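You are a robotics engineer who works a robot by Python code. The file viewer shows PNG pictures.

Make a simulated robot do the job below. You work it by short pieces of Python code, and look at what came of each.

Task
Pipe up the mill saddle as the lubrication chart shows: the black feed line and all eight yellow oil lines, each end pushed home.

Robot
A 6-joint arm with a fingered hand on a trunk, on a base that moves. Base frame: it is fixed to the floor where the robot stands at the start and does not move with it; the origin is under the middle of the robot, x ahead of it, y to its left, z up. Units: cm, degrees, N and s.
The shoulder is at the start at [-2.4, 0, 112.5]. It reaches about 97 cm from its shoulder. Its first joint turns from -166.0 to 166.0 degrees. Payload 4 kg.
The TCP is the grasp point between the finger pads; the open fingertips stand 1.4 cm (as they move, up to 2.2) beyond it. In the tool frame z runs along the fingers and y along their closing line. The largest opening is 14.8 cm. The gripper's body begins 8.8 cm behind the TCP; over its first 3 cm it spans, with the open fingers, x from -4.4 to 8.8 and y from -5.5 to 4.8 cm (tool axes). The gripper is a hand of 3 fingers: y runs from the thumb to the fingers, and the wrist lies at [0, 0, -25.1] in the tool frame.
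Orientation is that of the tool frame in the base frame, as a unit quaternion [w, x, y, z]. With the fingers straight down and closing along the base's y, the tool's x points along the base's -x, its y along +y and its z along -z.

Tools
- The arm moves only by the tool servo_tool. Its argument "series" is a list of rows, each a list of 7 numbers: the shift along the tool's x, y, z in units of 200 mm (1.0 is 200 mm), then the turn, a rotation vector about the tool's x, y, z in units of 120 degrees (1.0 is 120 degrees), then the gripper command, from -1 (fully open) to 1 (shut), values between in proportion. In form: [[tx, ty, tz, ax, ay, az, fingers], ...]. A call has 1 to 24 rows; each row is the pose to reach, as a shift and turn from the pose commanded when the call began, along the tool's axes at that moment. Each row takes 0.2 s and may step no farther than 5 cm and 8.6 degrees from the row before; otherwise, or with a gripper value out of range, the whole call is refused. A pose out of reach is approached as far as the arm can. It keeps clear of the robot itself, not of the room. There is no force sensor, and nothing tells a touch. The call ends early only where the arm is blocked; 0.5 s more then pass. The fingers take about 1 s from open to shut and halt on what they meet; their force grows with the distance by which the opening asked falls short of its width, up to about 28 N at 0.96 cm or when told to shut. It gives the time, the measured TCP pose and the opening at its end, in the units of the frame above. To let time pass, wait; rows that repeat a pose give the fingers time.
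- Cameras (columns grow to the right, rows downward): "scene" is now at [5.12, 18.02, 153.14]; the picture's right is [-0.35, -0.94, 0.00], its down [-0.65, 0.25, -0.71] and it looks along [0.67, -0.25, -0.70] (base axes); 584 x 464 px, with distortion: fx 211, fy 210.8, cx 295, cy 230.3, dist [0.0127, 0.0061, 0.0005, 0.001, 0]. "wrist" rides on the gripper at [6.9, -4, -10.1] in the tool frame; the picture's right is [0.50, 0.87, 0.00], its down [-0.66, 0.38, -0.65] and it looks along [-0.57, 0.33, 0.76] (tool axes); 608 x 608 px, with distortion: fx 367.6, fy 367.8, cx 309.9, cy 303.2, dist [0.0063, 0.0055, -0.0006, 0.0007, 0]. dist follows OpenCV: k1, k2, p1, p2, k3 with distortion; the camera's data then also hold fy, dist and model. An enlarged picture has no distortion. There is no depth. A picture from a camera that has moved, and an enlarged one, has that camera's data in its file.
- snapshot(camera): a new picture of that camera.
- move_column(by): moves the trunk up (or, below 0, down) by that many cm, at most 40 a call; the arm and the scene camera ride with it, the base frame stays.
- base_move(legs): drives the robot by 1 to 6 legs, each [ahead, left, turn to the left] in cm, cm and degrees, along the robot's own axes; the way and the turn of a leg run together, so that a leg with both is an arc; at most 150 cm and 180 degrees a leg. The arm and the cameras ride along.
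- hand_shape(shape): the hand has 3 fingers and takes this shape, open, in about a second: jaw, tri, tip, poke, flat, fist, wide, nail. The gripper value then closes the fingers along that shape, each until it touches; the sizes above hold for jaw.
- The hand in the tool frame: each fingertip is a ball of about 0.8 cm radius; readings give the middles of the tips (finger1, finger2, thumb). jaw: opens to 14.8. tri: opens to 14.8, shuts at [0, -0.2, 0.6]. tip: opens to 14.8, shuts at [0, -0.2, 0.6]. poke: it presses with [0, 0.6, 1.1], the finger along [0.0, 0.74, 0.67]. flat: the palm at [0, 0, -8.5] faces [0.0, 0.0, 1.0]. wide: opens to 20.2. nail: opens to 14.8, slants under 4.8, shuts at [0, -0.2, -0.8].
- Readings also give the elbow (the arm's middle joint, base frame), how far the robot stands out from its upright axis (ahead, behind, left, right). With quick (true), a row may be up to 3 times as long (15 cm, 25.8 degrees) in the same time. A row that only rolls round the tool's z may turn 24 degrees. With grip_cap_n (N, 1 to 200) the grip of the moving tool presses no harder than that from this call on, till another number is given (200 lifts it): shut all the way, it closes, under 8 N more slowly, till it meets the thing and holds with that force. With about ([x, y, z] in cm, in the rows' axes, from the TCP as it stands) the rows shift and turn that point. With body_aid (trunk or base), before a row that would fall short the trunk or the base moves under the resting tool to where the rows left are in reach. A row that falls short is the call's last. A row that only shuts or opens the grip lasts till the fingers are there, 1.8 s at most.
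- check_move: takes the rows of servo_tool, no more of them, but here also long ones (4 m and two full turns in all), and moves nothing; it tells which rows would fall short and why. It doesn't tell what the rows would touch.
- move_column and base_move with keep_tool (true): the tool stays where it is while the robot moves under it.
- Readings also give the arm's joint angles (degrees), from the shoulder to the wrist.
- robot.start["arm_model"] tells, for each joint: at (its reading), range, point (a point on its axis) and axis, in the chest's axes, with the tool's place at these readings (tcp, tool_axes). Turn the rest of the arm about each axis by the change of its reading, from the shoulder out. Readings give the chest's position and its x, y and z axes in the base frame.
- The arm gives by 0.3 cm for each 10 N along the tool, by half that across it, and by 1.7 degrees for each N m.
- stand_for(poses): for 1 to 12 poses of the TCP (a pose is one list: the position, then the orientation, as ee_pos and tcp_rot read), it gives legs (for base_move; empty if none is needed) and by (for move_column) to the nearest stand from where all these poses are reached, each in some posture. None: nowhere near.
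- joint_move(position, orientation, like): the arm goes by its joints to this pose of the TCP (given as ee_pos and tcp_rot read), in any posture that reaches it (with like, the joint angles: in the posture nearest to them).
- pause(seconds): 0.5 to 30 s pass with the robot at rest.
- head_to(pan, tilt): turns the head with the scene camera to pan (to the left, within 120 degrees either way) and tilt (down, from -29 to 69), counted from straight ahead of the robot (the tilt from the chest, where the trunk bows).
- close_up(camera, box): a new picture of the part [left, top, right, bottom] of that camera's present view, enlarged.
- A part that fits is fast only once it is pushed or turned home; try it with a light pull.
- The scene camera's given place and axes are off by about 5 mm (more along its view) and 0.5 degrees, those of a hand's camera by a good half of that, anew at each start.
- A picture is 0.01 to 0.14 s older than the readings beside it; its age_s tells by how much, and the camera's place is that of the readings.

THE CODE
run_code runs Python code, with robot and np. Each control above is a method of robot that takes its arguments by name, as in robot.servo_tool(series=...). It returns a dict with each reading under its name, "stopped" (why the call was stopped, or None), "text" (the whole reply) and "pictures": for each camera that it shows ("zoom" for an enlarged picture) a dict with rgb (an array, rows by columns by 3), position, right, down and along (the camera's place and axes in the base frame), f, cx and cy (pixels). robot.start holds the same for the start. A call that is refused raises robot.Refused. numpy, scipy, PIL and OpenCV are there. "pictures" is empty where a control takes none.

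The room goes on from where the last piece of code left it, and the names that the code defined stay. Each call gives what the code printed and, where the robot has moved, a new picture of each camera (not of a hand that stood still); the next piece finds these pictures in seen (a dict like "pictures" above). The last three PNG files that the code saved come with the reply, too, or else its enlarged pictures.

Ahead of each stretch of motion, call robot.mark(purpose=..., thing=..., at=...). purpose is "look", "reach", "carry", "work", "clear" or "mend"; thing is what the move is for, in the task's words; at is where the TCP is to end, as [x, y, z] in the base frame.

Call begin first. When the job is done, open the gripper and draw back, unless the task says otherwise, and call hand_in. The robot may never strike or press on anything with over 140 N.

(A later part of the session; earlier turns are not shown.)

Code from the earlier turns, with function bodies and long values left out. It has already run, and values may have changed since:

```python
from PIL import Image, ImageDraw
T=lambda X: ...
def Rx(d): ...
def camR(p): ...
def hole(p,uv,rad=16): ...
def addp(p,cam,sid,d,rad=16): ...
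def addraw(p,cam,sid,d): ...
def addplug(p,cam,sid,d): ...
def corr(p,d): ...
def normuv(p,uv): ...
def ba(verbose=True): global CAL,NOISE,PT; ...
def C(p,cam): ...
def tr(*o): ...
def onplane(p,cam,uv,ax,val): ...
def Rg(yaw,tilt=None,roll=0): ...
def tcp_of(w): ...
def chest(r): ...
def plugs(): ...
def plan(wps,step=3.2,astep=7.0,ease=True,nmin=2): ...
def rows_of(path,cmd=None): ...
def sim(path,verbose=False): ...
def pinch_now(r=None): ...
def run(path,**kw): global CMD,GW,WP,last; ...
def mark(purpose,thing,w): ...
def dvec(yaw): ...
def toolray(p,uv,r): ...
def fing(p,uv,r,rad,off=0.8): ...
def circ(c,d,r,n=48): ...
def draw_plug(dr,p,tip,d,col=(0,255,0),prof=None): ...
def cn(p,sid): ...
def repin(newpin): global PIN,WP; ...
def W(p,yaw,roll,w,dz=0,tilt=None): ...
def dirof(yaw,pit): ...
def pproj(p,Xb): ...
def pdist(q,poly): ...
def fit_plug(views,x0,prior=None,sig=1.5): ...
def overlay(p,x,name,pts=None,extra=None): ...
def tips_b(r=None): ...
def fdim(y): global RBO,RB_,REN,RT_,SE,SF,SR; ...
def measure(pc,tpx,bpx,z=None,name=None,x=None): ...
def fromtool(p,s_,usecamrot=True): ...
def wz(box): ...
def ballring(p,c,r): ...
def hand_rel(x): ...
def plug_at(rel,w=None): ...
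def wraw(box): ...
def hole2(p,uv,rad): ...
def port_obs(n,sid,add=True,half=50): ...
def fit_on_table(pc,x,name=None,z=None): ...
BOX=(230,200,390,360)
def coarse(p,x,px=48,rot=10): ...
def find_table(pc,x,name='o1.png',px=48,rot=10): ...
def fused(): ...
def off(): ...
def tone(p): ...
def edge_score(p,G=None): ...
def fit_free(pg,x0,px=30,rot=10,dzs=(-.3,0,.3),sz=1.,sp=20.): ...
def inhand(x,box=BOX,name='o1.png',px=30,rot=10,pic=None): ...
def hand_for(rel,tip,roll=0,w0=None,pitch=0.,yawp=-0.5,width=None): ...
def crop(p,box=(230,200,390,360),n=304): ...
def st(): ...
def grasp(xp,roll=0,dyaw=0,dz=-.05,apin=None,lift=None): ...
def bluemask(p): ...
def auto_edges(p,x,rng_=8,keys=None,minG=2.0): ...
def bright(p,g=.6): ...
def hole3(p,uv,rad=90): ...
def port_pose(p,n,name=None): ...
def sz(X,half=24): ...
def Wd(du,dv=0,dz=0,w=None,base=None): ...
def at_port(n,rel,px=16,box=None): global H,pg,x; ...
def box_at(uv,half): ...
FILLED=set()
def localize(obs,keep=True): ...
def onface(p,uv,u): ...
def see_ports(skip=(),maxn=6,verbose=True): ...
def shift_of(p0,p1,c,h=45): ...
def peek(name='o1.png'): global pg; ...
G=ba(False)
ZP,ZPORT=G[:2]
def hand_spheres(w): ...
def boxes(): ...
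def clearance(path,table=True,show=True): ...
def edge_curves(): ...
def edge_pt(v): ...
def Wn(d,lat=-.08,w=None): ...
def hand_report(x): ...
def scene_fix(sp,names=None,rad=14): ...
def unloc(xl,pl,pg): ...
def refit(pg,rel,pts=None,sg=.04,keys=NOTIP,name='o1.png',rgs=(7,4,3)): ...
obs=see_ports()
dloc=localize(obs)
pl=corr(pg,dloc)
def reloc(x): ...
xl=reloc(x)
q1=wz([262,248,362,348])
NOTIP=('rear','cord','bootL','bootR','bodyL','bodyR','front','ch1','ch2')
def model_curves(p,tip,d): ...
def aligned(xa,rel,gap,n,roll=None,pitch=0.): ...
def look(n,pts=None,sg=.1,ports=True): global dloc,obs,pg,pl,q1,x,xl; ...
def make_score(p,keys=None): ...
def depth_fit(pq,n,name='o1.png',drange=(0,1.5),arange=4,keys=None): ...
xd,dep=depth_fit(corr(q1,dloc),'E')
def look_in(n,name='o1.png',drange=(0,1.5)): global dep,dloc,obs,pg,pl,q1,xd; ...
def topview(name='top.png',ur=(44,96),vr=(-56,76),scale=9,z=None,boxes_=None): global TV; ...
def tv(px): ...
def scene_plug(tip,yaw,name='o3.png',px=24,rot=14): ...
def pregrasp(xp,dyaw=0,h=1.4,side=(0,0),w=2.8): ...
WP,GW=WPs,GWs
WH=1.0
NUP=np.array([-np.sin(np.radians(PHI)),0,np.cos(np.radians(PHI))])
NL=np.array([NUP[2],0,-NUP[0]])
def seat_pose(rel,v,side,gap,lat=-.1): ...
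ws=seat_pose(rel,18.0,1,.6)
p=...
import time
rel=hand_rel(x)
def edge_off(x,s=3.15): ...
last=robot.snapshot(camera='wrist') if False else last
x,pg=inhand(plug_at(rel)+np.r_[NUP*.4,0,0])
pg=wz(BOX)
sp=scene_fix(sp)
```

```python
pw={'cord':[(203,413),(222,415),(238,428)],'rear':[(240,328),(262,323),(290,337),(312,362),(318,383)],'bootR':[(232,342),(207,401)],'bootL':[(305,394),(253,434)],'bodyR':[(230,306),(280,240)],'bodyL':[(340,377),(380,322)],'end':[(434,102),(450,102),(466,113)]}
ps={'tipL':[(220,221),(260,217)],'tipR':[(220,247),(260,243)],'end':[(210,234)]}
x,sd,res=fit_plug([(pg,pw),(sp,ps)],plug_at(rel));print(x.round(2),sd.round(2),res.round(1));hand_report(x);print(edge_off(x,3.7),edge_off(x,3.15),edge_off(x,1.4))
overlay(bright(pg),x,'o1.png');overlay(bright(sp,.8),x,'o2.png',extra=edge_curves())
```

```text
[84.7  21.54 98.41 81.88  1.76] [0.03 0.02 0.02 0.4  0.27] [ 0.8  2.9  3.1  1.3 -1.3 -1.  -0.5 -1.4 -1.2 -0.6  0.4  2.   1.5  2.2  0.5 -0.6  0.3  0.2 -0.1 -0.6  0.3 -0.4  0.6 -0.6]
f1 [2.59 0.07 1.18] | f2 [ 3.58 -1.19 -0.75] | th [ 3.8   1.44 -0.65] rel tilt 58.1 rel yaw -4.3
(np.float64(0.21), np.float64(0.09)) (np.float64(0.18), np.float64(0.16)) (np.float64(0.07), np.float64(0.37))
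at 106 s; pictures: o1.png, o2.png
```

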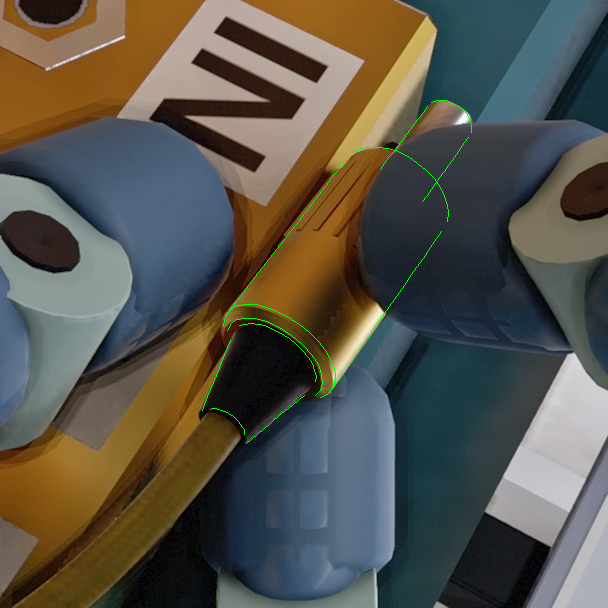

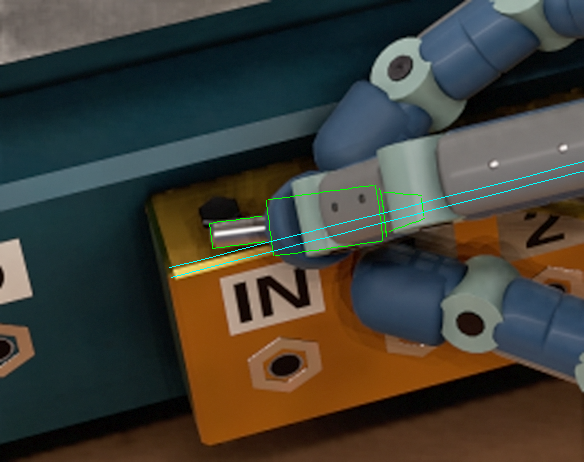

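```python
rel=hand_rel(x);print(rel)
WH=.6
mark('carry','yellow oil line 2-E, left end',Wn(0,.12))
run([Wn(1.18,.12,WH),Wn(1.1,.12,WH),Wn(.6,.12,WH),Wn(-.2,.12,WH)],grip_cap_n=9)
time.sleep(.8)
pg=wz(BOX);overlay(bright(pg),plug_at(rel),'o1.png')
sp=sz(plug_at(rel)[:3]-1.5*dvec(90),14);sp=scene_fix(sp);overlay(bright(sp,.8),plug_at(rel),'o2.png',extra=edge_curves())
```

```text
(array([1.373, 1.2  , 3.329]), array([0.419, 0.328, 0.847]))
t 108.0 pinch [83.79 17.75 98.5 ] err [-0.03  0.03 -0.09] rot [ 0.25  0.15 -0.06] w 1.74 [[1.02, 0.49, 0.44], [-0.98, 0.48, 0.39], [0.01, -1.29, 0.37]] q [12.8, 36.9, 0.0, 102.8, -91.4, -63.2, 50.6]
scene fix [[1.1, -0.3]]
at 108 s; pictures: scene, wrist, o1.png, o2.png
```

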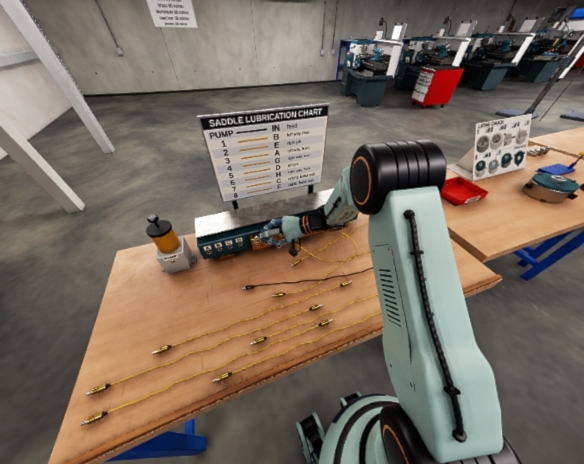

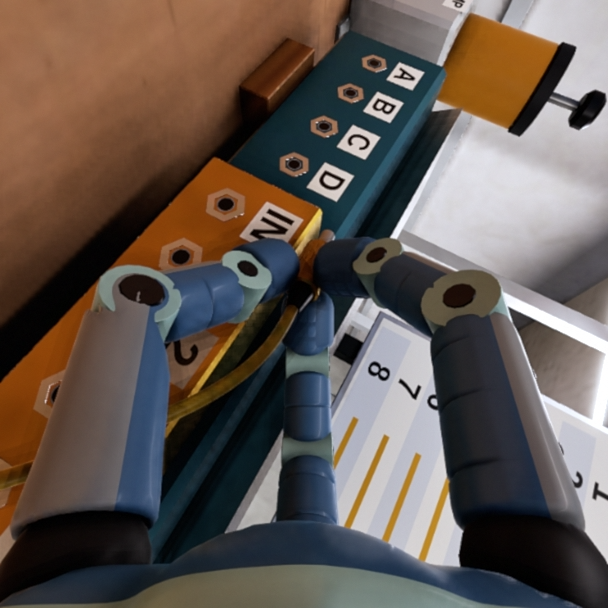

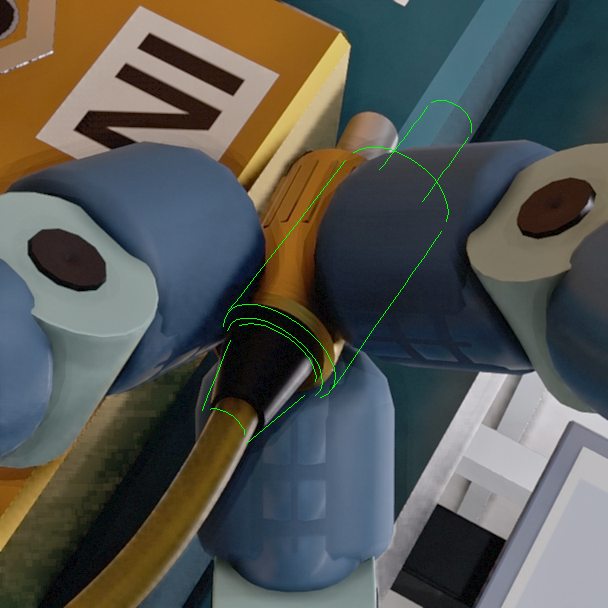

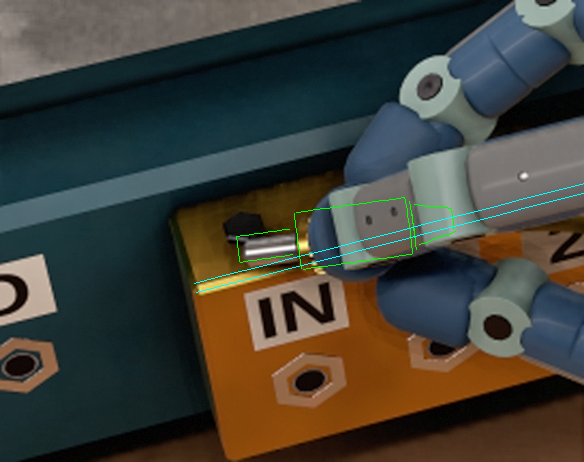

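```python
pw={'cord':[(214,400),(235,398),(256,413)],'rear':[(240,323),(258,318),(285,326),(308,352),(314,374)],'bootR':[(232,340),(216,390)],'bootL':[(305,388),(270,423)],'end':[(354,117),(370,112),(391,122)]}
ps={'tipL':[(252,238),(290,234)],'tipR':[(252,262),(290,258)],'end':[(243,251)]}
x,sd,res=fit_plug([(pg,pw),(sp,ps)],plug_at(rel));print(x.round(2),sd.round(2),res.round(1));hand_report(x)
def fit2(x,pg,sp,rgs=(5,3,3),sk=('tipL','tipR','end'),wk=None):
    for rg in rgs:
        ew=auto_edges(pg,x,rg,keys=wk);es=auto_edges(sp,x,min(rg,4),keys=sk)
        x,sd,res=fit_plug([(pg,ew),(sp,es)],x)
    print('plug',x.round(2),'sd',sd.round(2),'res',np.abs(res).mean().round(2));hand_report(x)
    overlay(bright(pg),x,'o1.png',ew);overlay(bright(sp,.8),x,'o2.png',es,extra=edge_curves());return x
x=fit2(x,pg,sp);print(hand_rel(x))
```

```text
[84.49 21.4  98.52 72.2  -9.02] [0.04 0.03 0.03 0.37 0.29] [-5.4 -2.6 -0.3  1.7  0.3  0.5  2.4  0.7 -5.7 -0.6 -1.6  0.4 -1.1 -0.6 -0.1 -0.3  0.8 -1.5 -0.4  2.1]
f1 [3.14 0.2  1.22] | f2 [ 3.64 -0.84 -0.42] | th [ 3.82  1.18 -0.44] rel tilt 72.5 rel yaw -4.4
plug [84.42 21.36 98.52 71.38 -9.03] sd [0.02 0.02 0.01 0.2  0.1 ] res 0.38
f1 [3.09 0.11 1.15] | f2 [ 3.56 -0.92 -0.49] | th [ 3.76  1.1  -0.51] rel tilt 73.1 rel yaw -5.0
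(array([0.63 , 0.677, 3.729]), array([0.208, 0.22 , 0.953]))
at 108 s; pictures: o1.png, o2.png
```

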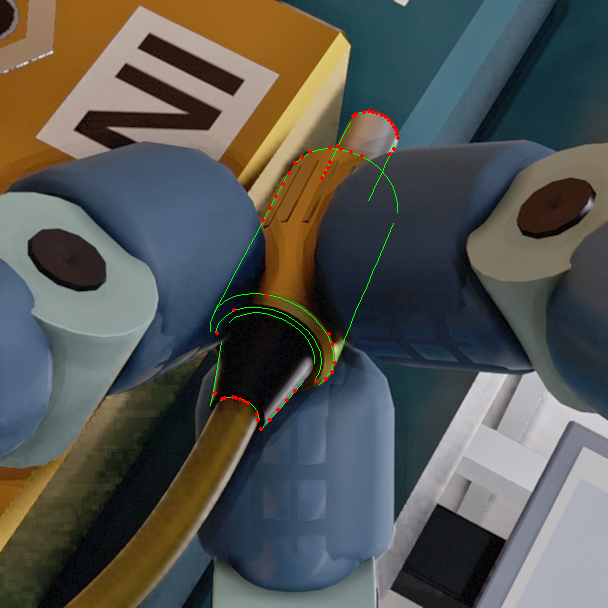

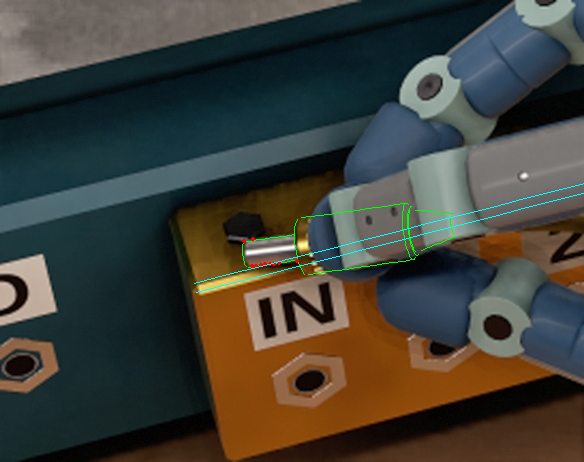

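```python
rel=hand_rel(x)
def plug_clear(path,rel):
    worst=(9,)
    for i,w in enumerate(path):
        xx=plug_at(rel,w);S=np.array([0,.6,1.3,2.5,3.8]);X=xx[:3]-np.outer(S,dirof(xx[3],xx[4]));r=np.array([.29,.29,.63,.63,.63]);Xs=X.copy();Xs[:,0]-=G[2]*(X[:,1]-7.6)
        for k,(lo,hi) in boxes().items():
            d=(np.linalg.norm(np.maximum(np.maximum(np.array(lo)-Xs,Xs-np.array(hi)),0),axis=1)-r).min()
            if d<worst[0]: worst=(round(d,2),k,i)
        for n in FILLED:
            s=np.clip(PT[n][0]-X[:,0],0,3.5);d=(np.linalg.norm(X-(PT[n]-np.outer(s,[1,0,0])),axis=1)-.63-r).min()
            if d<worst[0]: worst=(round(d,2),n,i)
    print('plug clear',worst)
wt=hand_for(rel,PT['2']-[.8,0,0],0);print(wt.round(2))
m1=np.r_[81.3,17.0,99.0,68,60,-32,WH];m2=np.r_[78.6,14.8,95.6,22,69,-8,WH];m3=wt.copy();m3[0]-=.9;m3[2]+=.1;m3[3]+=2
p=plan([m1,m2,m3,wt],step=2.6,astep=7);p[:,6]=WH;print(sim(p));clearance(p);plug_clear(p,rel);print(p.round(1))
```

```text
[80.16 13.97 93.02  4.47 73.07  0.    0.6 ]
{'n': 15, 'err': np.float64(0.0), 'maxstep': np.float64(8.5), 'j6': (-75, -55), 'j4': 137, 'end': array([ -5.,  38.,   0., 135.,   1., -74.,  59.])}
clear {'manifold': (1.19, 'f2', 0)}
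plug clear (np.float64(0.56), 'manifold', 14)
[[ 83.5  17.6  98.7  84.2  56.7 -40.    0.6]
 [ 82.6  17.4  98.9  78.2  57.9 -37.1   0.6]
 [ 81.7  17.2  99.   71.8  59.2 -33.9   0.6]
 [ 81.1  16.9  99.   65.4  60.5 -30.7   0.6]
 [ 80.5  16.6  98.8  59.1  61.7 -27.4   0.6]
 [ 80.   16.3  98.5  52.9  62.9 -24.2   0.6]
 [ 79.6  16.   98.1  46.7  64.  -21.    0.6]
 [ 79.2  15.7  97.5  40.6  65.2 -17.8   0.6]
 [ 78.9  15.4  97.   34.6  66.3 -14.6   0.6]
 [ 78.7  15.1  96.3  28.6  67.6 -11.4   0.6]
 [ 78.6  14.8  95.7  22.6  68.9  -8.3   0.6]
 [ 78.7  14.5  94.8  17.   70.5  -4.9   0.6]
 [ 78.9  14.1  93.8  11.5  72.3  -1.5   0.6]
 [ 79.4  14.   93.1   5.9  73.1   0.    0.6]
 [ 80.2  14.   93.    4.5  73.1   0.    0.6]]
at 108 s; pictures: none, as the robot has not moved
```

```python
mark('carry','yellow oil line 2-E, left end, to port 2',wt)
run(p);time.sleep(.6)
ALLK=None
def look2(n,sg=.1,keys=None,rgs=(8,5,3),pts=None):
    global q1,x,pg,pl,dloc,xl,obs
    pg=wz(BOX);x=refit(pg,rel,pts,sg=sg,keys=keys,rgs=rgs,name='o1.png')
    obs=see_ports(verbose=True);dloc=localize(obs);pl=corr(pg,dloc);xl=reloc(x);print('tip to hole',(PT[n]-xl[:3]).round(2),'yaw,pitch',xl[3:].round(1),'rel',hand_rel(x)[0].round(2),rel[0].round(2))
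    overlay(bright(pl),xl,'o2.png',extra=[circ(PT[n],np.array([1.,0,0]),.345)])
look2('2')
```

```text
t 111.5 pinch [80.15 14.14 93.01] err [-0.01  0.16 -0.01] rot [-0.01  0.15 -0.05] w 1.37 [[0.95, 0.58, 0.56], [-0.98, 0.48, 0.39], [0.06, -1.2, 0.4]] q [-5.6, 38.4, 0.0, 134.6, 1.2, -73.5, 59.2]
plug [83.73 14.14 93.79 -0.48  0.44] sd [0.05 0.02 0.03 0.27 0.21] res 0.53 {'tipR': 4, 'bodyR': 4, 'end': 6, 'front': 1, 'cord': 4, 'ch1': 3, 'ch2': 1}
f1 [ 2.97 -0.01  1.15] | f2 [ 3.58 -0.94 -0.44] | th [ 3.72  1.03 -0.38] rel tilt 72.5 rel yaw -4.9
IN [ 0.   -0.07  0.12] 0.346 0.008 True | 1 [ 0.   -0.09  0.13] 0.346 0.009 True | 2 [ 0.   -0.11  0.14] 0.346 0.009 True | 4 [ 0.   -0.16  0.16] 0.344 0.009 True | 5 [ 0.   -0.19  0.17] 0.344 0.008 True | 6 [ 0.   -0.22  0.17] 0.344 0.007 True | 
loc [-0.129 -0.069  0.134  0.05  -0.128  0.062] sd [0.021 0.024 0.016] chi [ 0.2 -0.   0.2  0.   0.1 -0.  -0.2  0.2 -0.4 -0.1 -0.4 -0.2]
tip to hole [ 0.7  -0.23  0.19] yaw,pitch [-0.4  0.4] rel [0.66 0.68 3.74] [0.63 0.68 3.73]
at 111 s; pictures: scene, wrist, o1.png, o2.png
```

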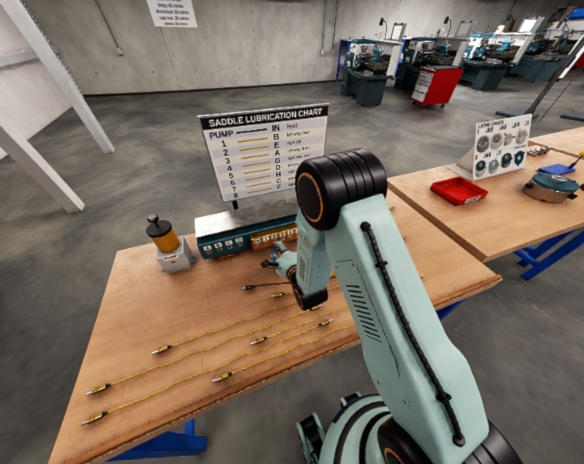

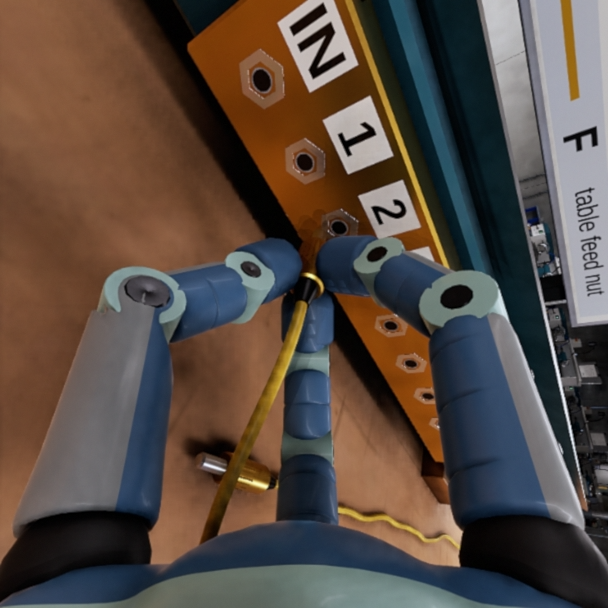

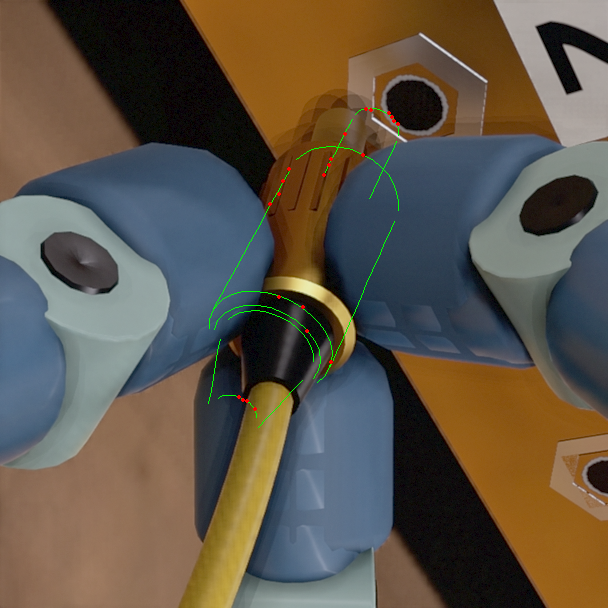

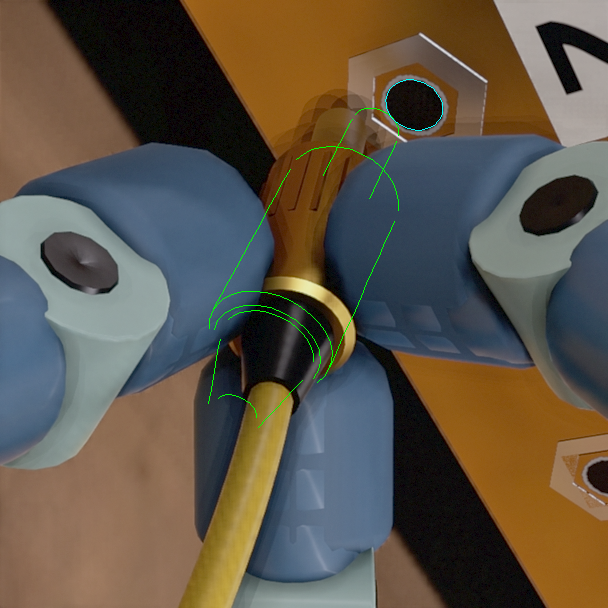

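```python
q1=wz([270,215,370,315]);overlay(bright(q1),None,'o1.png')
sp=sz(PT['2']-[2,0,0],14);sp=scene_fix(sp);overlay(bright(sp,.8),None,'o2.png')
```

```text
scene fix [[1.0, 0.2], [0.8, 0.5], [0.8, 0.5], [0.6, 0.3]]
at 111 s; pictures: o1.png, o2.png
```

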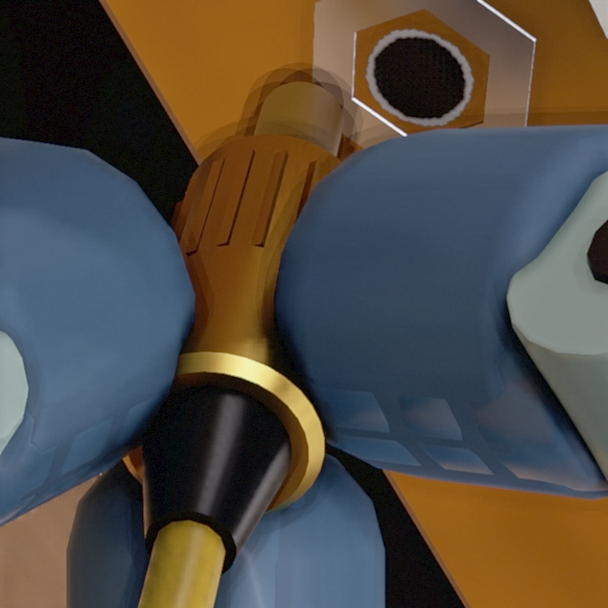

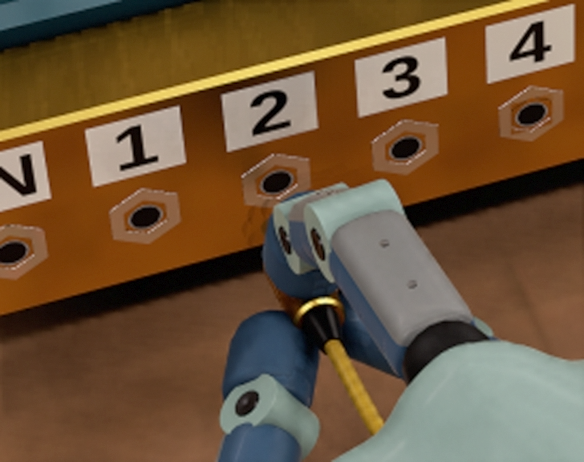

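```python
pw={'cord':[(160,529),(185,520),(215,530),(225,548)],'rear':[(180,392),(215,387),(255,399),(283,430),(291,460)],'ch1':[(190,352),(230,353),(275,372),(310,405),(325,450)],'bootR':[(143,450),(145,520)],'bootL':[(277,497),(240,547)],'end':[(268,97),(300,82),(338,103)],'tipR':[(257,128)],'tipL':[(342,145)],'front':[(205,165),(255,134),(310,141)]}
x,sd,res=fit_plug([(q1,pw)],x);print(x.round(2),sd.round(2),res.round(1))
for rg in (5,3):
    e=auto_edges(q1,x,rg);x,sd,res=fit_plug([(q1,e)],x)
print(x.round(2),sd.round(2),np.abs(res).mean());hand_report(x);overlay(bright(q1),x,'o1.png',e);overlay(bright(sp,.8),reloc(x),'o2.png')
print(hand_rel(x),reloc(x).round(2),(PT['2']-reloc(x)[:3]).round(2))
```

```text
[83.7  14.29 93.42  0.71 -9.03] [0.08 0.03 0.04 0.28 0.24] [ 0.1  0.7  0.2  0.6  1.6  0.7  0.4  2.7  3.  -2.  -2.2 -0.7 -0.5 -1.2 -2.4 -1.1 -0.3  2.3 -1.1  0.5  0.8  1.8 -2.7  2.1 -0.9 -0.5]
[83.58 14.35 93.48  0.51 -9.42] [0.04 0.02 0.02 0.14 0.1 ] 0.37396249757360434
f1 [ 3.03 -0.18  0.95] | f2 [ 3.37 -1.08 -0.73] | th [ 3.48  0.89 -0.67] rel tilt 82.4 rel yaw -3.9
(array([0.485, 0.325, 3.706]), array([0.081, 0.125, 0.989])) [83.68 14.41 93.29  0.57 -9.46] [ 0.84 -0.43  0.49]
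at 111 s; pictures: o1.png, o2.png
```

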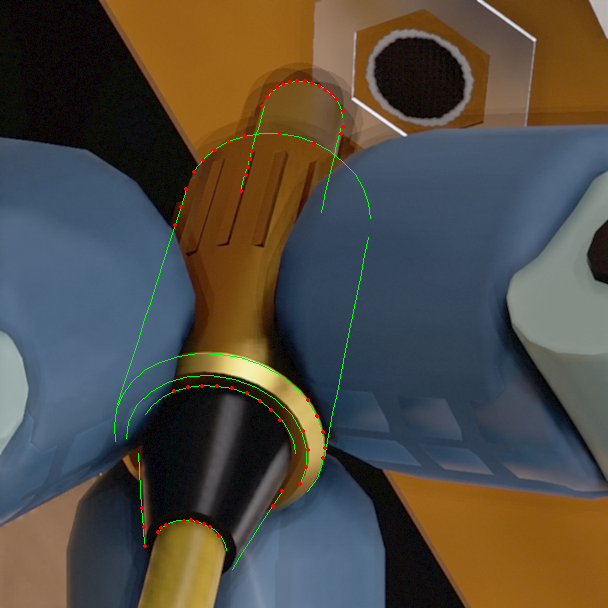

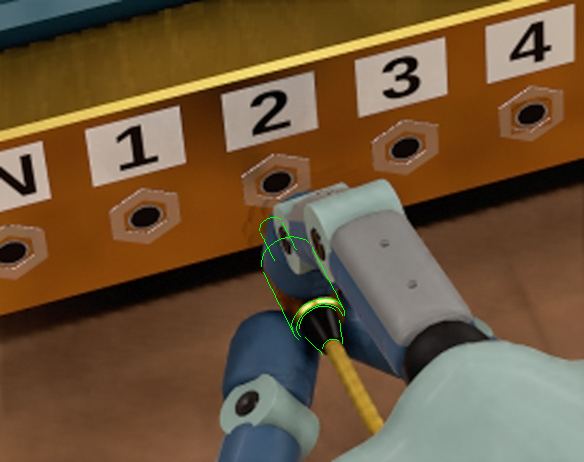

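```python
rel=hand_rel(x)
wa=aligned(x,rel,.3,'2');print(wa.round(2))
p=plan([wa],step=1.,astep=4);p[:,6]=WH;print(sim(p));clearance(p)
run(p);time.sleep(.4)
BOXT=[270,215,370,315]
def look3(n,x0=None,rgs=(12,8,5,3),pts=None,sg=.3):
    global q1,x,pg,pl,dloc,xl,obs
    q1=pg=wz(BOXT);x=refit(pg,rel,pts,sg=sg,keys=None,rgs=rgs,name='o1.png')
    obs=see_ports(verbose=False);dloc=localize(obs);pl=corr(pg,dloc);xl=reloc(x);print('tip to hole',(PT[n]-xl[:3]).round(2),'yaw,pitch',xl[3:].round(1),'rel',hand_rel(x)[0].round(2),rel[0].round(2))
    overlay(bright(pl),xl,'o1.png',auto_edges(pg,x,3),extra=[circ(PT[n],np.array([1.,0,0]),.345)])
look3('2')
```

```text
[80.82 13.62 92.95  3.32 82.55  0.    0.6 ]
{'n': 4, 'err': np.float64(0.0), 'maxstep': np.float64(5.4), 'j6': (-88, -76), 'j4': 134, 'end': array([ -6.,  46.,   0., 132.,   2., -88.,  59.])}
clear {}
t 112.7 pinch [80.83 13.51 92.87] err [ 0.   -0.1  -0.08] rot [ 0.04 -0.04  0.09] w 1.37 [[0.95, 0.58, 0.56], [-0.98, 0.48, 0.39], [0.06, -1.2, 0.4]] q [-5.3, 45.6, 0.0, 132.6, 1.8, -88.2, 59.5]
plug [84.11 13.73 94.01  0.32  0.42] sd [0.03 0.01 0.01 0.1  0.09] res 0.56 {'tipL': 4, 'bootL': 2, 'tipR': 2, 'bodyR': 2, 'bootR': 3, 'end': 10, 'front': 8, 'rear': 6, 'cord': 2, 'ch1': 5, 'ch2': 4}
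f1 [ 3.01 -0.21  0.87] | f2 [ 3.37 -1.11 -0.82] | th [ 3.45  0.86 -0.76] rel tilt 82.2 rel yaw -3.1
loc [-0.134 -0.123 -0.015  0.054 -0.058 -0.006] sd [0.022 0.024 0.015] chi [ 0.1  0.  -0.3 -0.3 -0.1  0.1 -0.1 -0.   0.   0.   0.  -0.1]
tip to hole [ 0.36  0.07 -0.14] yaw,pitch [0.4 0.4] rel [0.53 0.29 3.7 ] [0.49 0.32 3.71]
at 113 s; pictures: scene, wrist, o1.png
```

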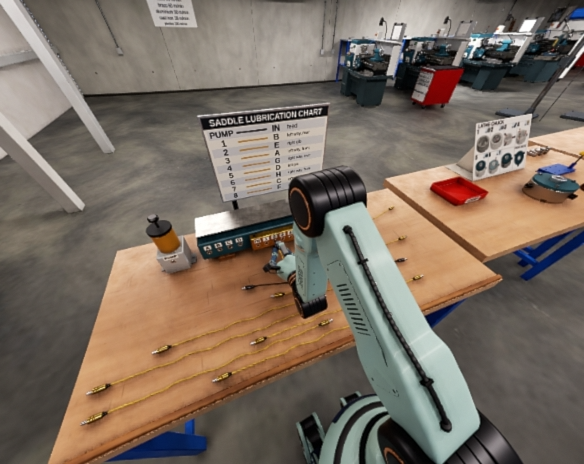

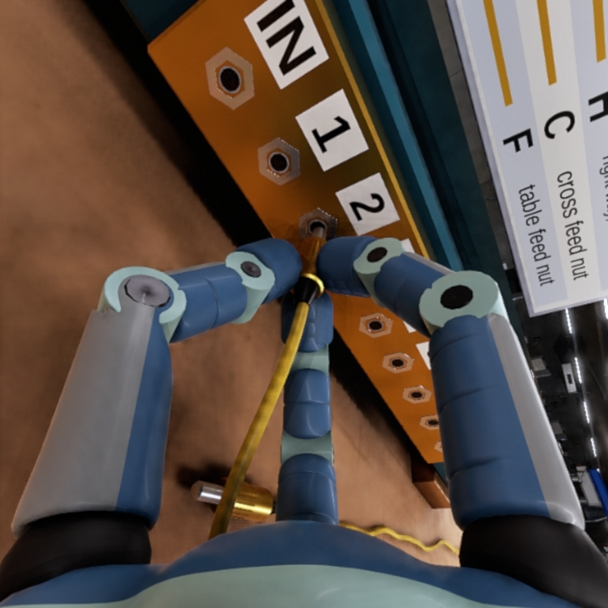

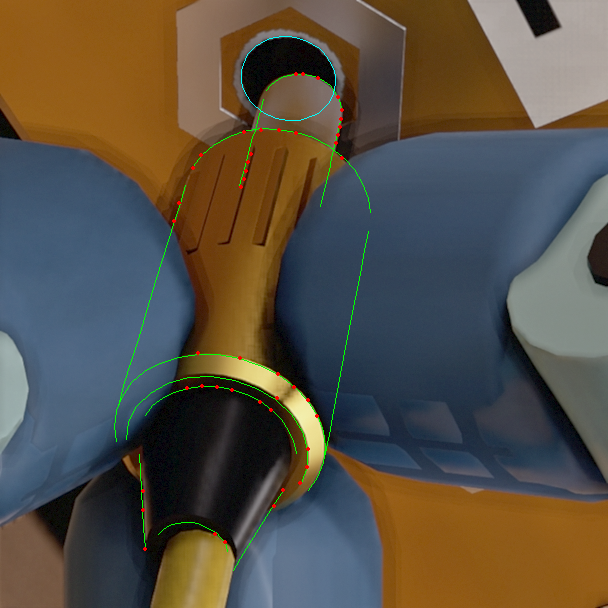

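```python
sp=sz(PT['2']-[2,0,0],14);sp=scene_fix(sp)
im=bright(sp,.8);overlay(im,xl,'o2.png')
uv=pproj(sp,xl[:3]-3.9*dirof(*xl[3:]))[0]
a=Image.open('o2.png').crop((uv[0]-70,uv[1]-110,uv[0]+70,uv[1]+60)).resize((560,680),Image.BICUBIC);b=Image.fromarray(im['rgb']).crop((uv[0]-70,uv[1]-110,uv[0]+70,uv[1]+60)).resize((560,680),Image.BICUBIC)
c=Image.new('RGB',(1120,680));c.paste(a,(0,0));c.paste(b,(560,0));c.save('o2.png')
```

```text
scene fix [[2.2, -0.2], [2.1, 0.2], [1.9, -0.1]]
at 113 s; pictures: o2.png
```

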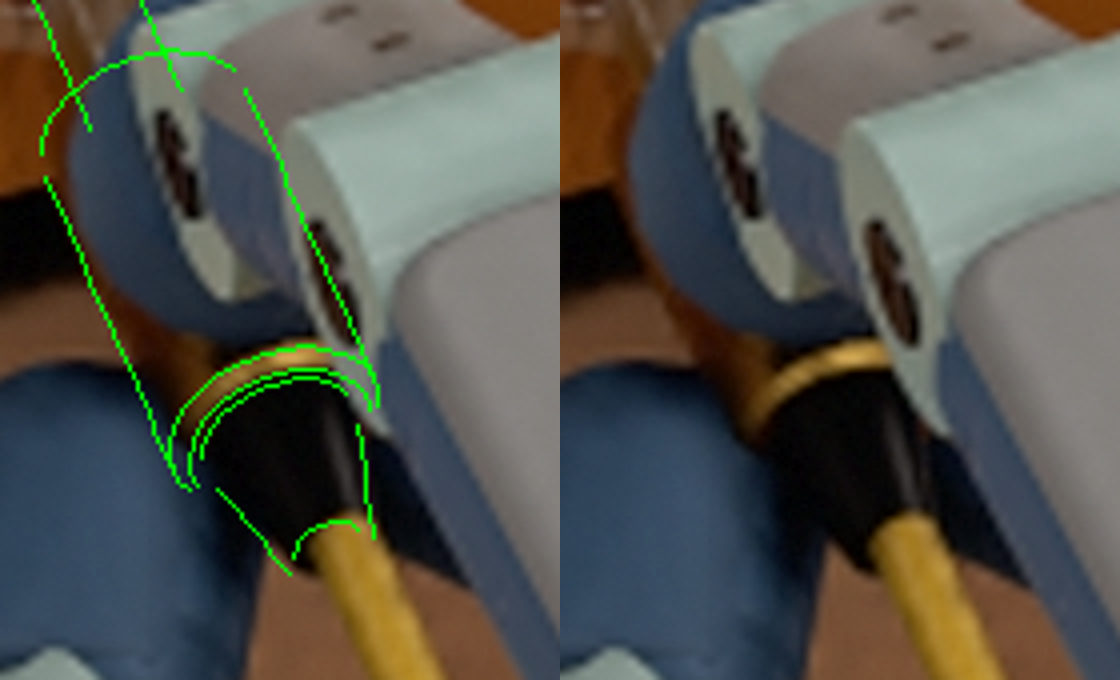

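```python
def along_ray(xl,d):
    o=T(pl['position']);m=xl[:3]-2.5*dirof(*xl[3:]);r=(m-o)/np.linalg.norm(m-o);y=xl.copy();y[:3]+=r*d;return y
xl2=along_ray(xl,.1);e=PT['2']-xl2[:3];print(e.round(2))
w0=np.r_[WP,WH];gap=e[0]
mark('work','yellow oil line 2-E, left end: push into port 2',Wd(gap+1.3,e[1],e[2]))
run([Wd(.05,e[1],e[2]),Wd(gap,e[1],e[2]),Wd(gap+.3,e[1],e[2]),Wd(gap+.6,e[1],e[2])],grip_cap_n=9)
w0=Wd(gap,e[1],e[2])
time.sleep(.3)
def look_in2(n,name='o1.png',drange=(0,1.5),keys=None):
    global q1,pg,pl,dloc,obs,xd,dep
    q1=pg=wz(BOXT);obs=see_ports(verbose=False,skip=(n,));dloc=localize(obs,False);pl=corr(q1,dloc)
    xd,dep=depth_fit(pl,n,name,drange,keys=keys or NOTIP);hand_report(unloc(xd,pl,pg));print('cam',T(pl['position']).round(2))
print('cam before',T(pl['position']).round(2))
look_in2('2')
```

```text
[ 0.28  0.11 -0.1 ]
t 113.9 pinch [81.54 13.65 92.85] err [-0.16 -0.08 -0.  ] rot [0.09 0.15 0.12] w 1.38 [[0.99, 0.62, 0.41], [-0.93, 0.4, 0.46], [0.06, -1.2, 0.4]] q [-5.3, 45.6, 0.0, 131.3, 1.8, -87.0, 59.4]
cam before [70.3  20.32 99.49]
loc [-0.128 -0.049  0.041  0.03  -0.049 -0.019] sd [0.021 0.023 0.015] chi [ 0.1  0.2 -0.3 -0.2 -0.1  0.   0.   0.1 -0.1 -0.   0.  -0.2]
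2 depth 0.44 yaw,pitch [ 2.1 -1.3] off [-0.05 -0.04] score 0.5
f1 [ 3.27 -0.15  0.97] | f2 [ 3.39 -0.93 -0.79] | th [ 3.51  0.95 -0.73] rel tilt 83.6 rel yaw -2.0
cam [71.01 20.34 99.47]
at 114 s; pictures: scene, wrist, o1.png
```

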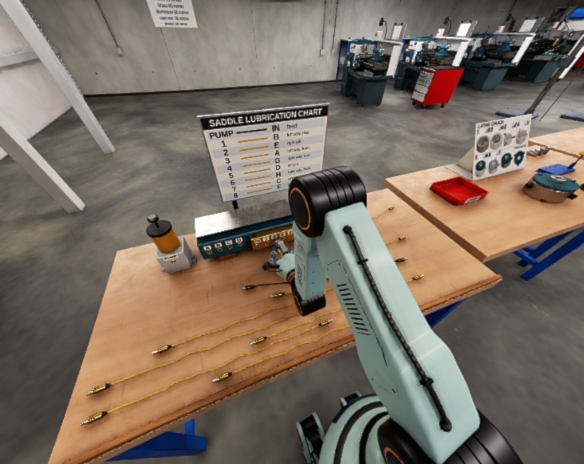

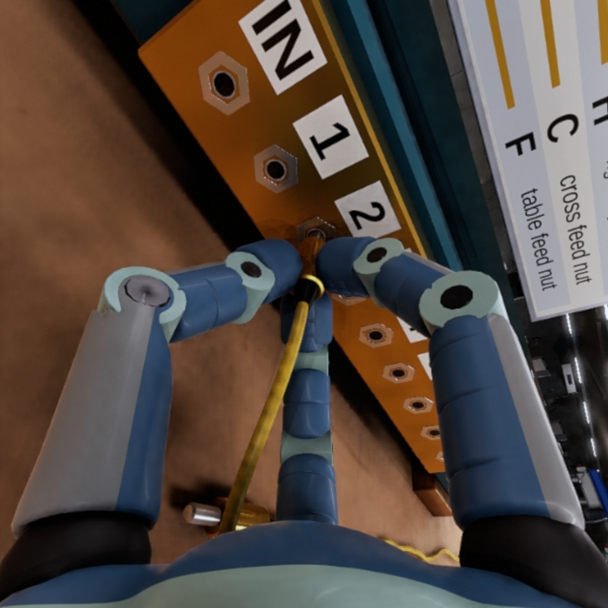

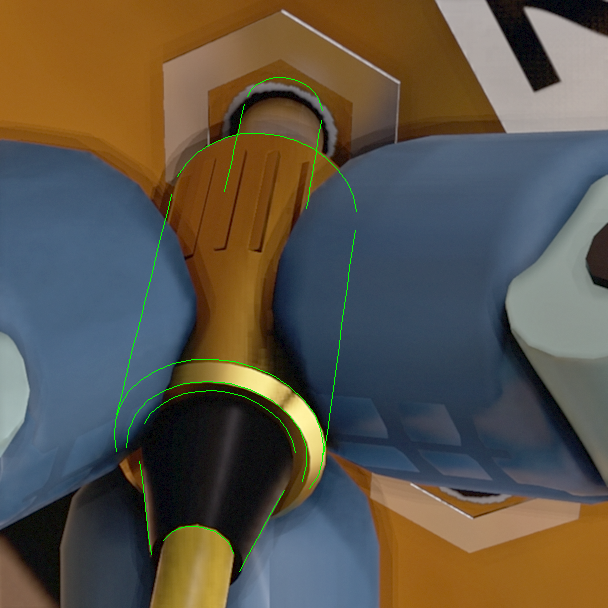

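```python
WH=0.
run([Wd(.75,w=WH),Wd(1.1,w=WH),Wd(1.5,w=WH),Wd(1.85,w=WH),Wd(2.15,w=WH)],grip_cap_n=20)
time.sleep(.3)
look_in2('2')
```

```text
t 115.4 pinch [82.63 13.82 92.86] err [-0.62  0.09  0.01] rot [-0.03 -0.04  0.18] w 1.5 [[0.8, 0.6, 0.29], [-0.92, 0.31, 0.25], [-0.01, -1.09, 0.29]] q [-5.2, 46.0, 0.0, 129.2, 1.7, -85.2, 59.4]
loc [-0.029 -0.049  0.054  0.023  0.007 -0.033] sd [0.02  0.021 0.014] chi [ 0.1  0.3 -0.3 -0.1  0.1 -0.4  0.1  0.1  0.  -0.1  0.1 -0.1]
2 depth 1.34 yaw,pitch [ 0.7 -0.7] off [-0.02 -0.01] score 0.49
f1 [ 3.19 -0.23  0.93] | f2 [ 3.38 -0.85 -0.69] | th [ 3.43  0.81 -0.61] rel tilt 83.3 rel yaw -3.4
cam [72.13 20.43 99.45]
at 115 s; pictures: scene, wrist, o1.png
```

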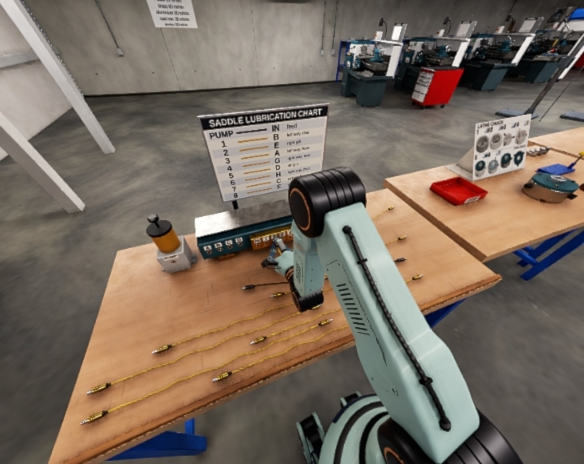

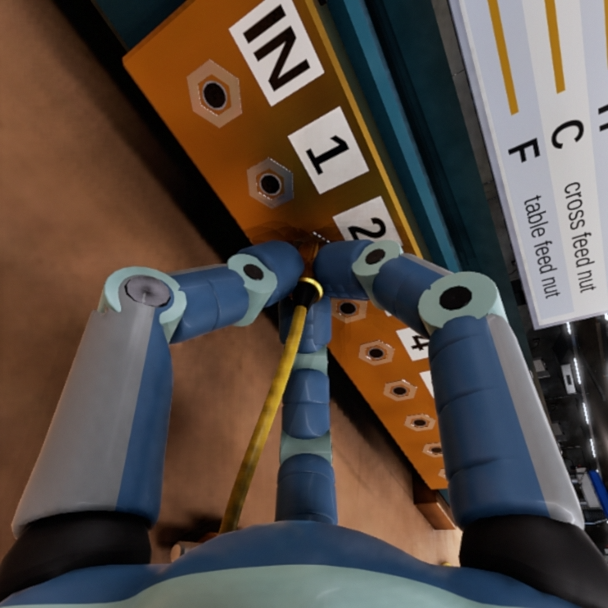

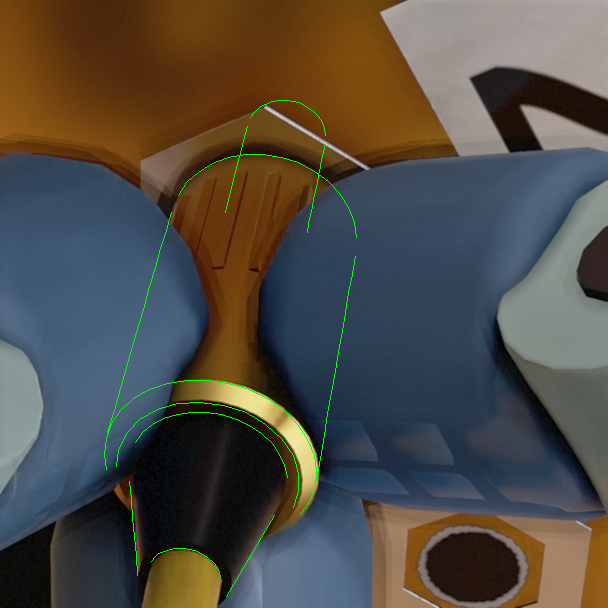

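```python
mark('work','yellow oil line 2-E, left end: light pull',Wd(1.05))
run([Wd(1.5,w=WH),Wd(1.05,w=WH)],grip_cap_n=12)
time.sleep(.3)
look_in2('2')
```

```text
t 116.3 pinch [82.58 13.66 92.82] err [ 0.43 -0.07 -0.03] rot [-0.03 -0.08  0.02] w 1.44 [[0.95, 0.61, 0.46], [-0.86, 0.35, 0.38], [-0.01, -1.09, 0.47]] q [-5.4, 46.0, 0.0, 129.9, 1.9, -86.1, 59.4]
loc [-0.072 -0.024 -0.019  0.023 -0.048  0.015] sd [0.02  0.022 0.014] chi [-0.  -0.2 -0.1  0.1  0.2 -0.   0.   0.3  0.   0.2 -0.3 -0.3]
2 depth 1.29 yaw,pitch [0.7 0.1] off [-0.  0.] score 0.48
f1 [ 3.07 -0.28  0.99] | f2 [ 3.33 -0.98 -0.68] | th [ 3.33  0.69 -0.68] rel tilt 82.5 rel yaw -3.2
cam [71.94 20.44 99.36]
at 116 s; pictures: scene, wrist, o1.png
```

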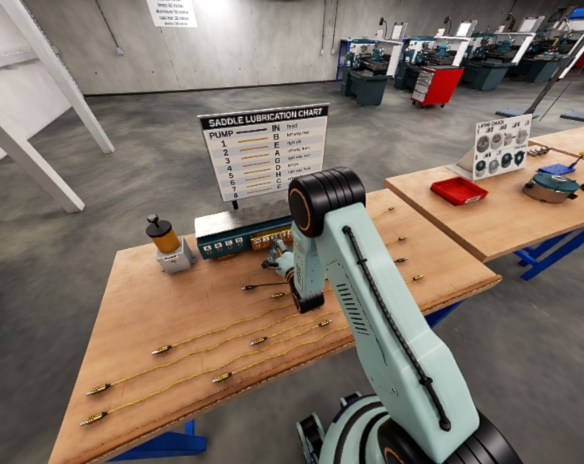

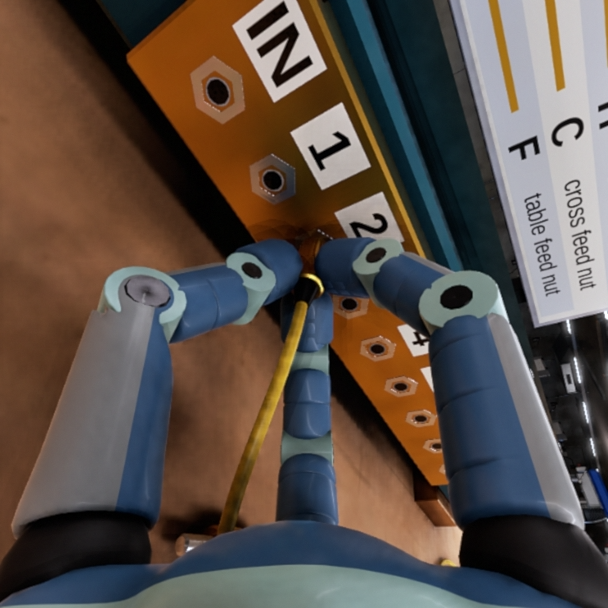

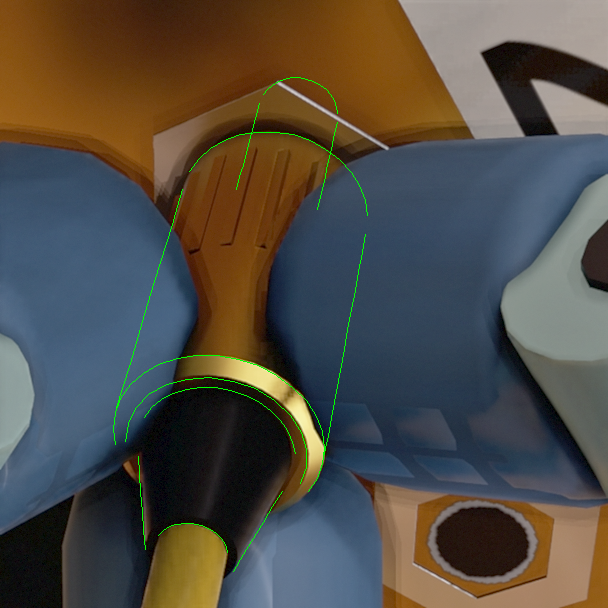

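```python
FILLED.add('2')
a=Wd(1.4,w=1.6);b=Wd(1.3,0,.05,w=2.8);c=Wd(-.3,0,2.0,w=2.8);c[4]-=4
d=np.r_[77.5,10.5,99.5,25,62,0,2.8]
pre=np.array([a,b]);WP0,GW0=WP.copy(),GW;WP=b[:6].copy();GW=b[6];p=np.vstack([pre,plan([c,d],step=2.6)]);WP,GW=WP0,GW0
print(sim(p));clearance(p[3:])
mark('clear','yellow oil line 2-E, left end',d);run(p,grip_cap_n=5)
topview()
```

```text
{'n': 9, 'err': np.float64(0.0), 'maxstep': np.float64(13.5), 'j6': (-86, -50), 'j4': 139, 'end': array([ 13.,  20.,   0., 134., -47., -50.,  76.])}
clear {'plug2': (0.96, 'th', 0)}
t 118.4 pinch [77.66 10.42 99.39] err [ 0.16 -0.08 -0.11] rot [-0.09  0.07  0.01] w 2.75 [[1.94, 1.12, 0.57], [-1.88, 1.07, 0.61], [-0.05, -2.19, 0.53]] q [12.8, 20.4, 0.0, 134.0, -46.7, -49.4, 76.3]
at 118 s; pictures: scene, wrist, top.png
```

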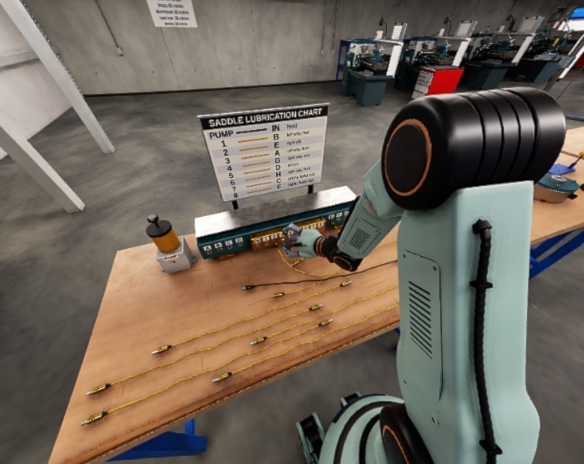

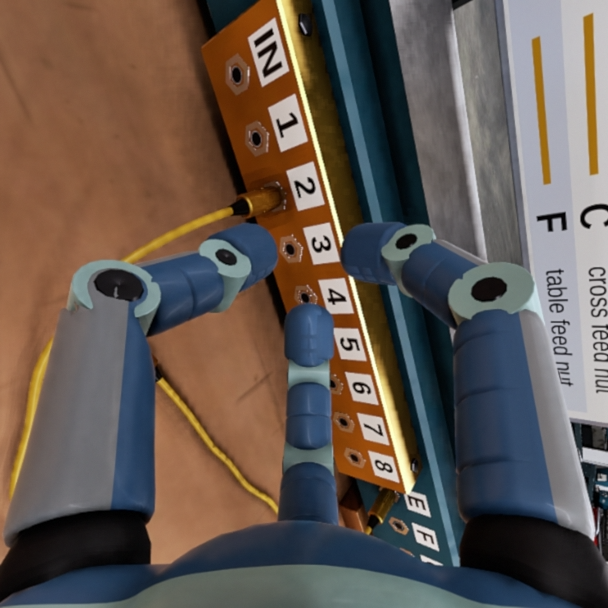

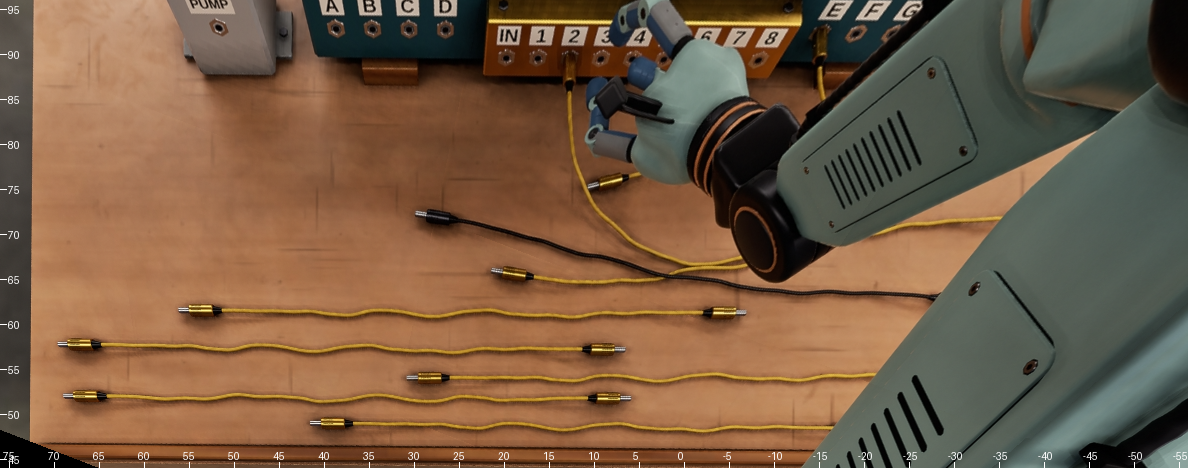

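```python
for drag in (0,4,8,12):
  for hd in (-75,-68):
    tip=np.array([90.8,-49.9,ZP])-drag*dvec(-75)
    for tilt in (54,48):
        w=np.r_[tip-3.3*dvec(hd)+[0,0,-.15],hd+2,tilt,0,2.8]
        c=clearance([w],table=False,show=False)
        P,R=tcp_of(w);wr=T(P-25.1*R[:,2]);sh=np.array([23,9,112.5])
        print(drag,hd,tilt,{k:v[:2] for k,v in c.items()},round(np.linalg.norm(wr-sh),1))
print({k:v for k,v in last.items() if k not in('pictures','text')})
xp=scene_plug((75,10.8),104)
```

```text
0 -75 54 {'saddle': (1.16, 'wrist')} 71.5
0 -75 48 {} 72.6
0 -68 54 {} 69.8
0 -68 48 {} 71.0
4 -75 54 {'saddle': (0.41, 'body')} 68.7
4 -75 48 {} 69.8
4 -68 54 {} 66.9
4 -68 48 {} 68.1
8 -75 54 {'saddle': (-0.35, 'body')} 66.1
8 -75 48 {'saddle': (0.2, 'body')} 67.0
8 -68 54 {} 64.1
8 -68 48 {} 65.3
12 -75 54 {'saddle': (-1.34, 'body'), 'slab': (-0.22, 'cam')} 63.5
12 -75 48 {'saddle': (-1.21, 'body'), 'slab': (0.9, 'cam')} 64.4
12 -68 54 {'saddle': (-0.62, 'cam'), 'slab': (-0.66, 'cam')} 61.5
12 -68 48 {'saddle': (0.15, 'body'), 'slab': (0.42, 'cam')} 62.6
{'stopped': None, 't': 118.4, 'ee_pos': [76.17, -18.11, 100.43], 'tcp_rot': [0.116, 0.82, 0.251, 0.501], 'width': 2.75, 'shape': 'tip', 'fingertips': [[1.94, 1.12, 0.57], [-1.88, 1.07, 0.61], [-0.05, -2.19, 0.53]], 'joint angles': [12.8, 20.4, 0.0, 134.0, -46.7, -49.4, 76.3], 'elbow': [42.87, -10.84, 144.03], "joints allow a turn about the tool's z of": [90.0, -240.0], 'trunk travel left (down, up)': [-27.5, 4.2], 'robot x, y, heading': [27.05, -0.75, -21.0], 'stands out': [54.6, 27.8, 35.7, 26.0], 'chest position': [22.01, 1.13, 112.99], 'chest axes': [[0.925, -0.3561, -0.1322], [0.3593, 0.9332, 0.0], [0.1234, -0.0476, 0.9912]], 'head pan, tilt': [-20.7, 44.4]}
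plug [ 74.7   10.83  88.63 108.76  -0.  ] res 0.41 size-z 88.93
at 118 s; pictures: o3.png
```

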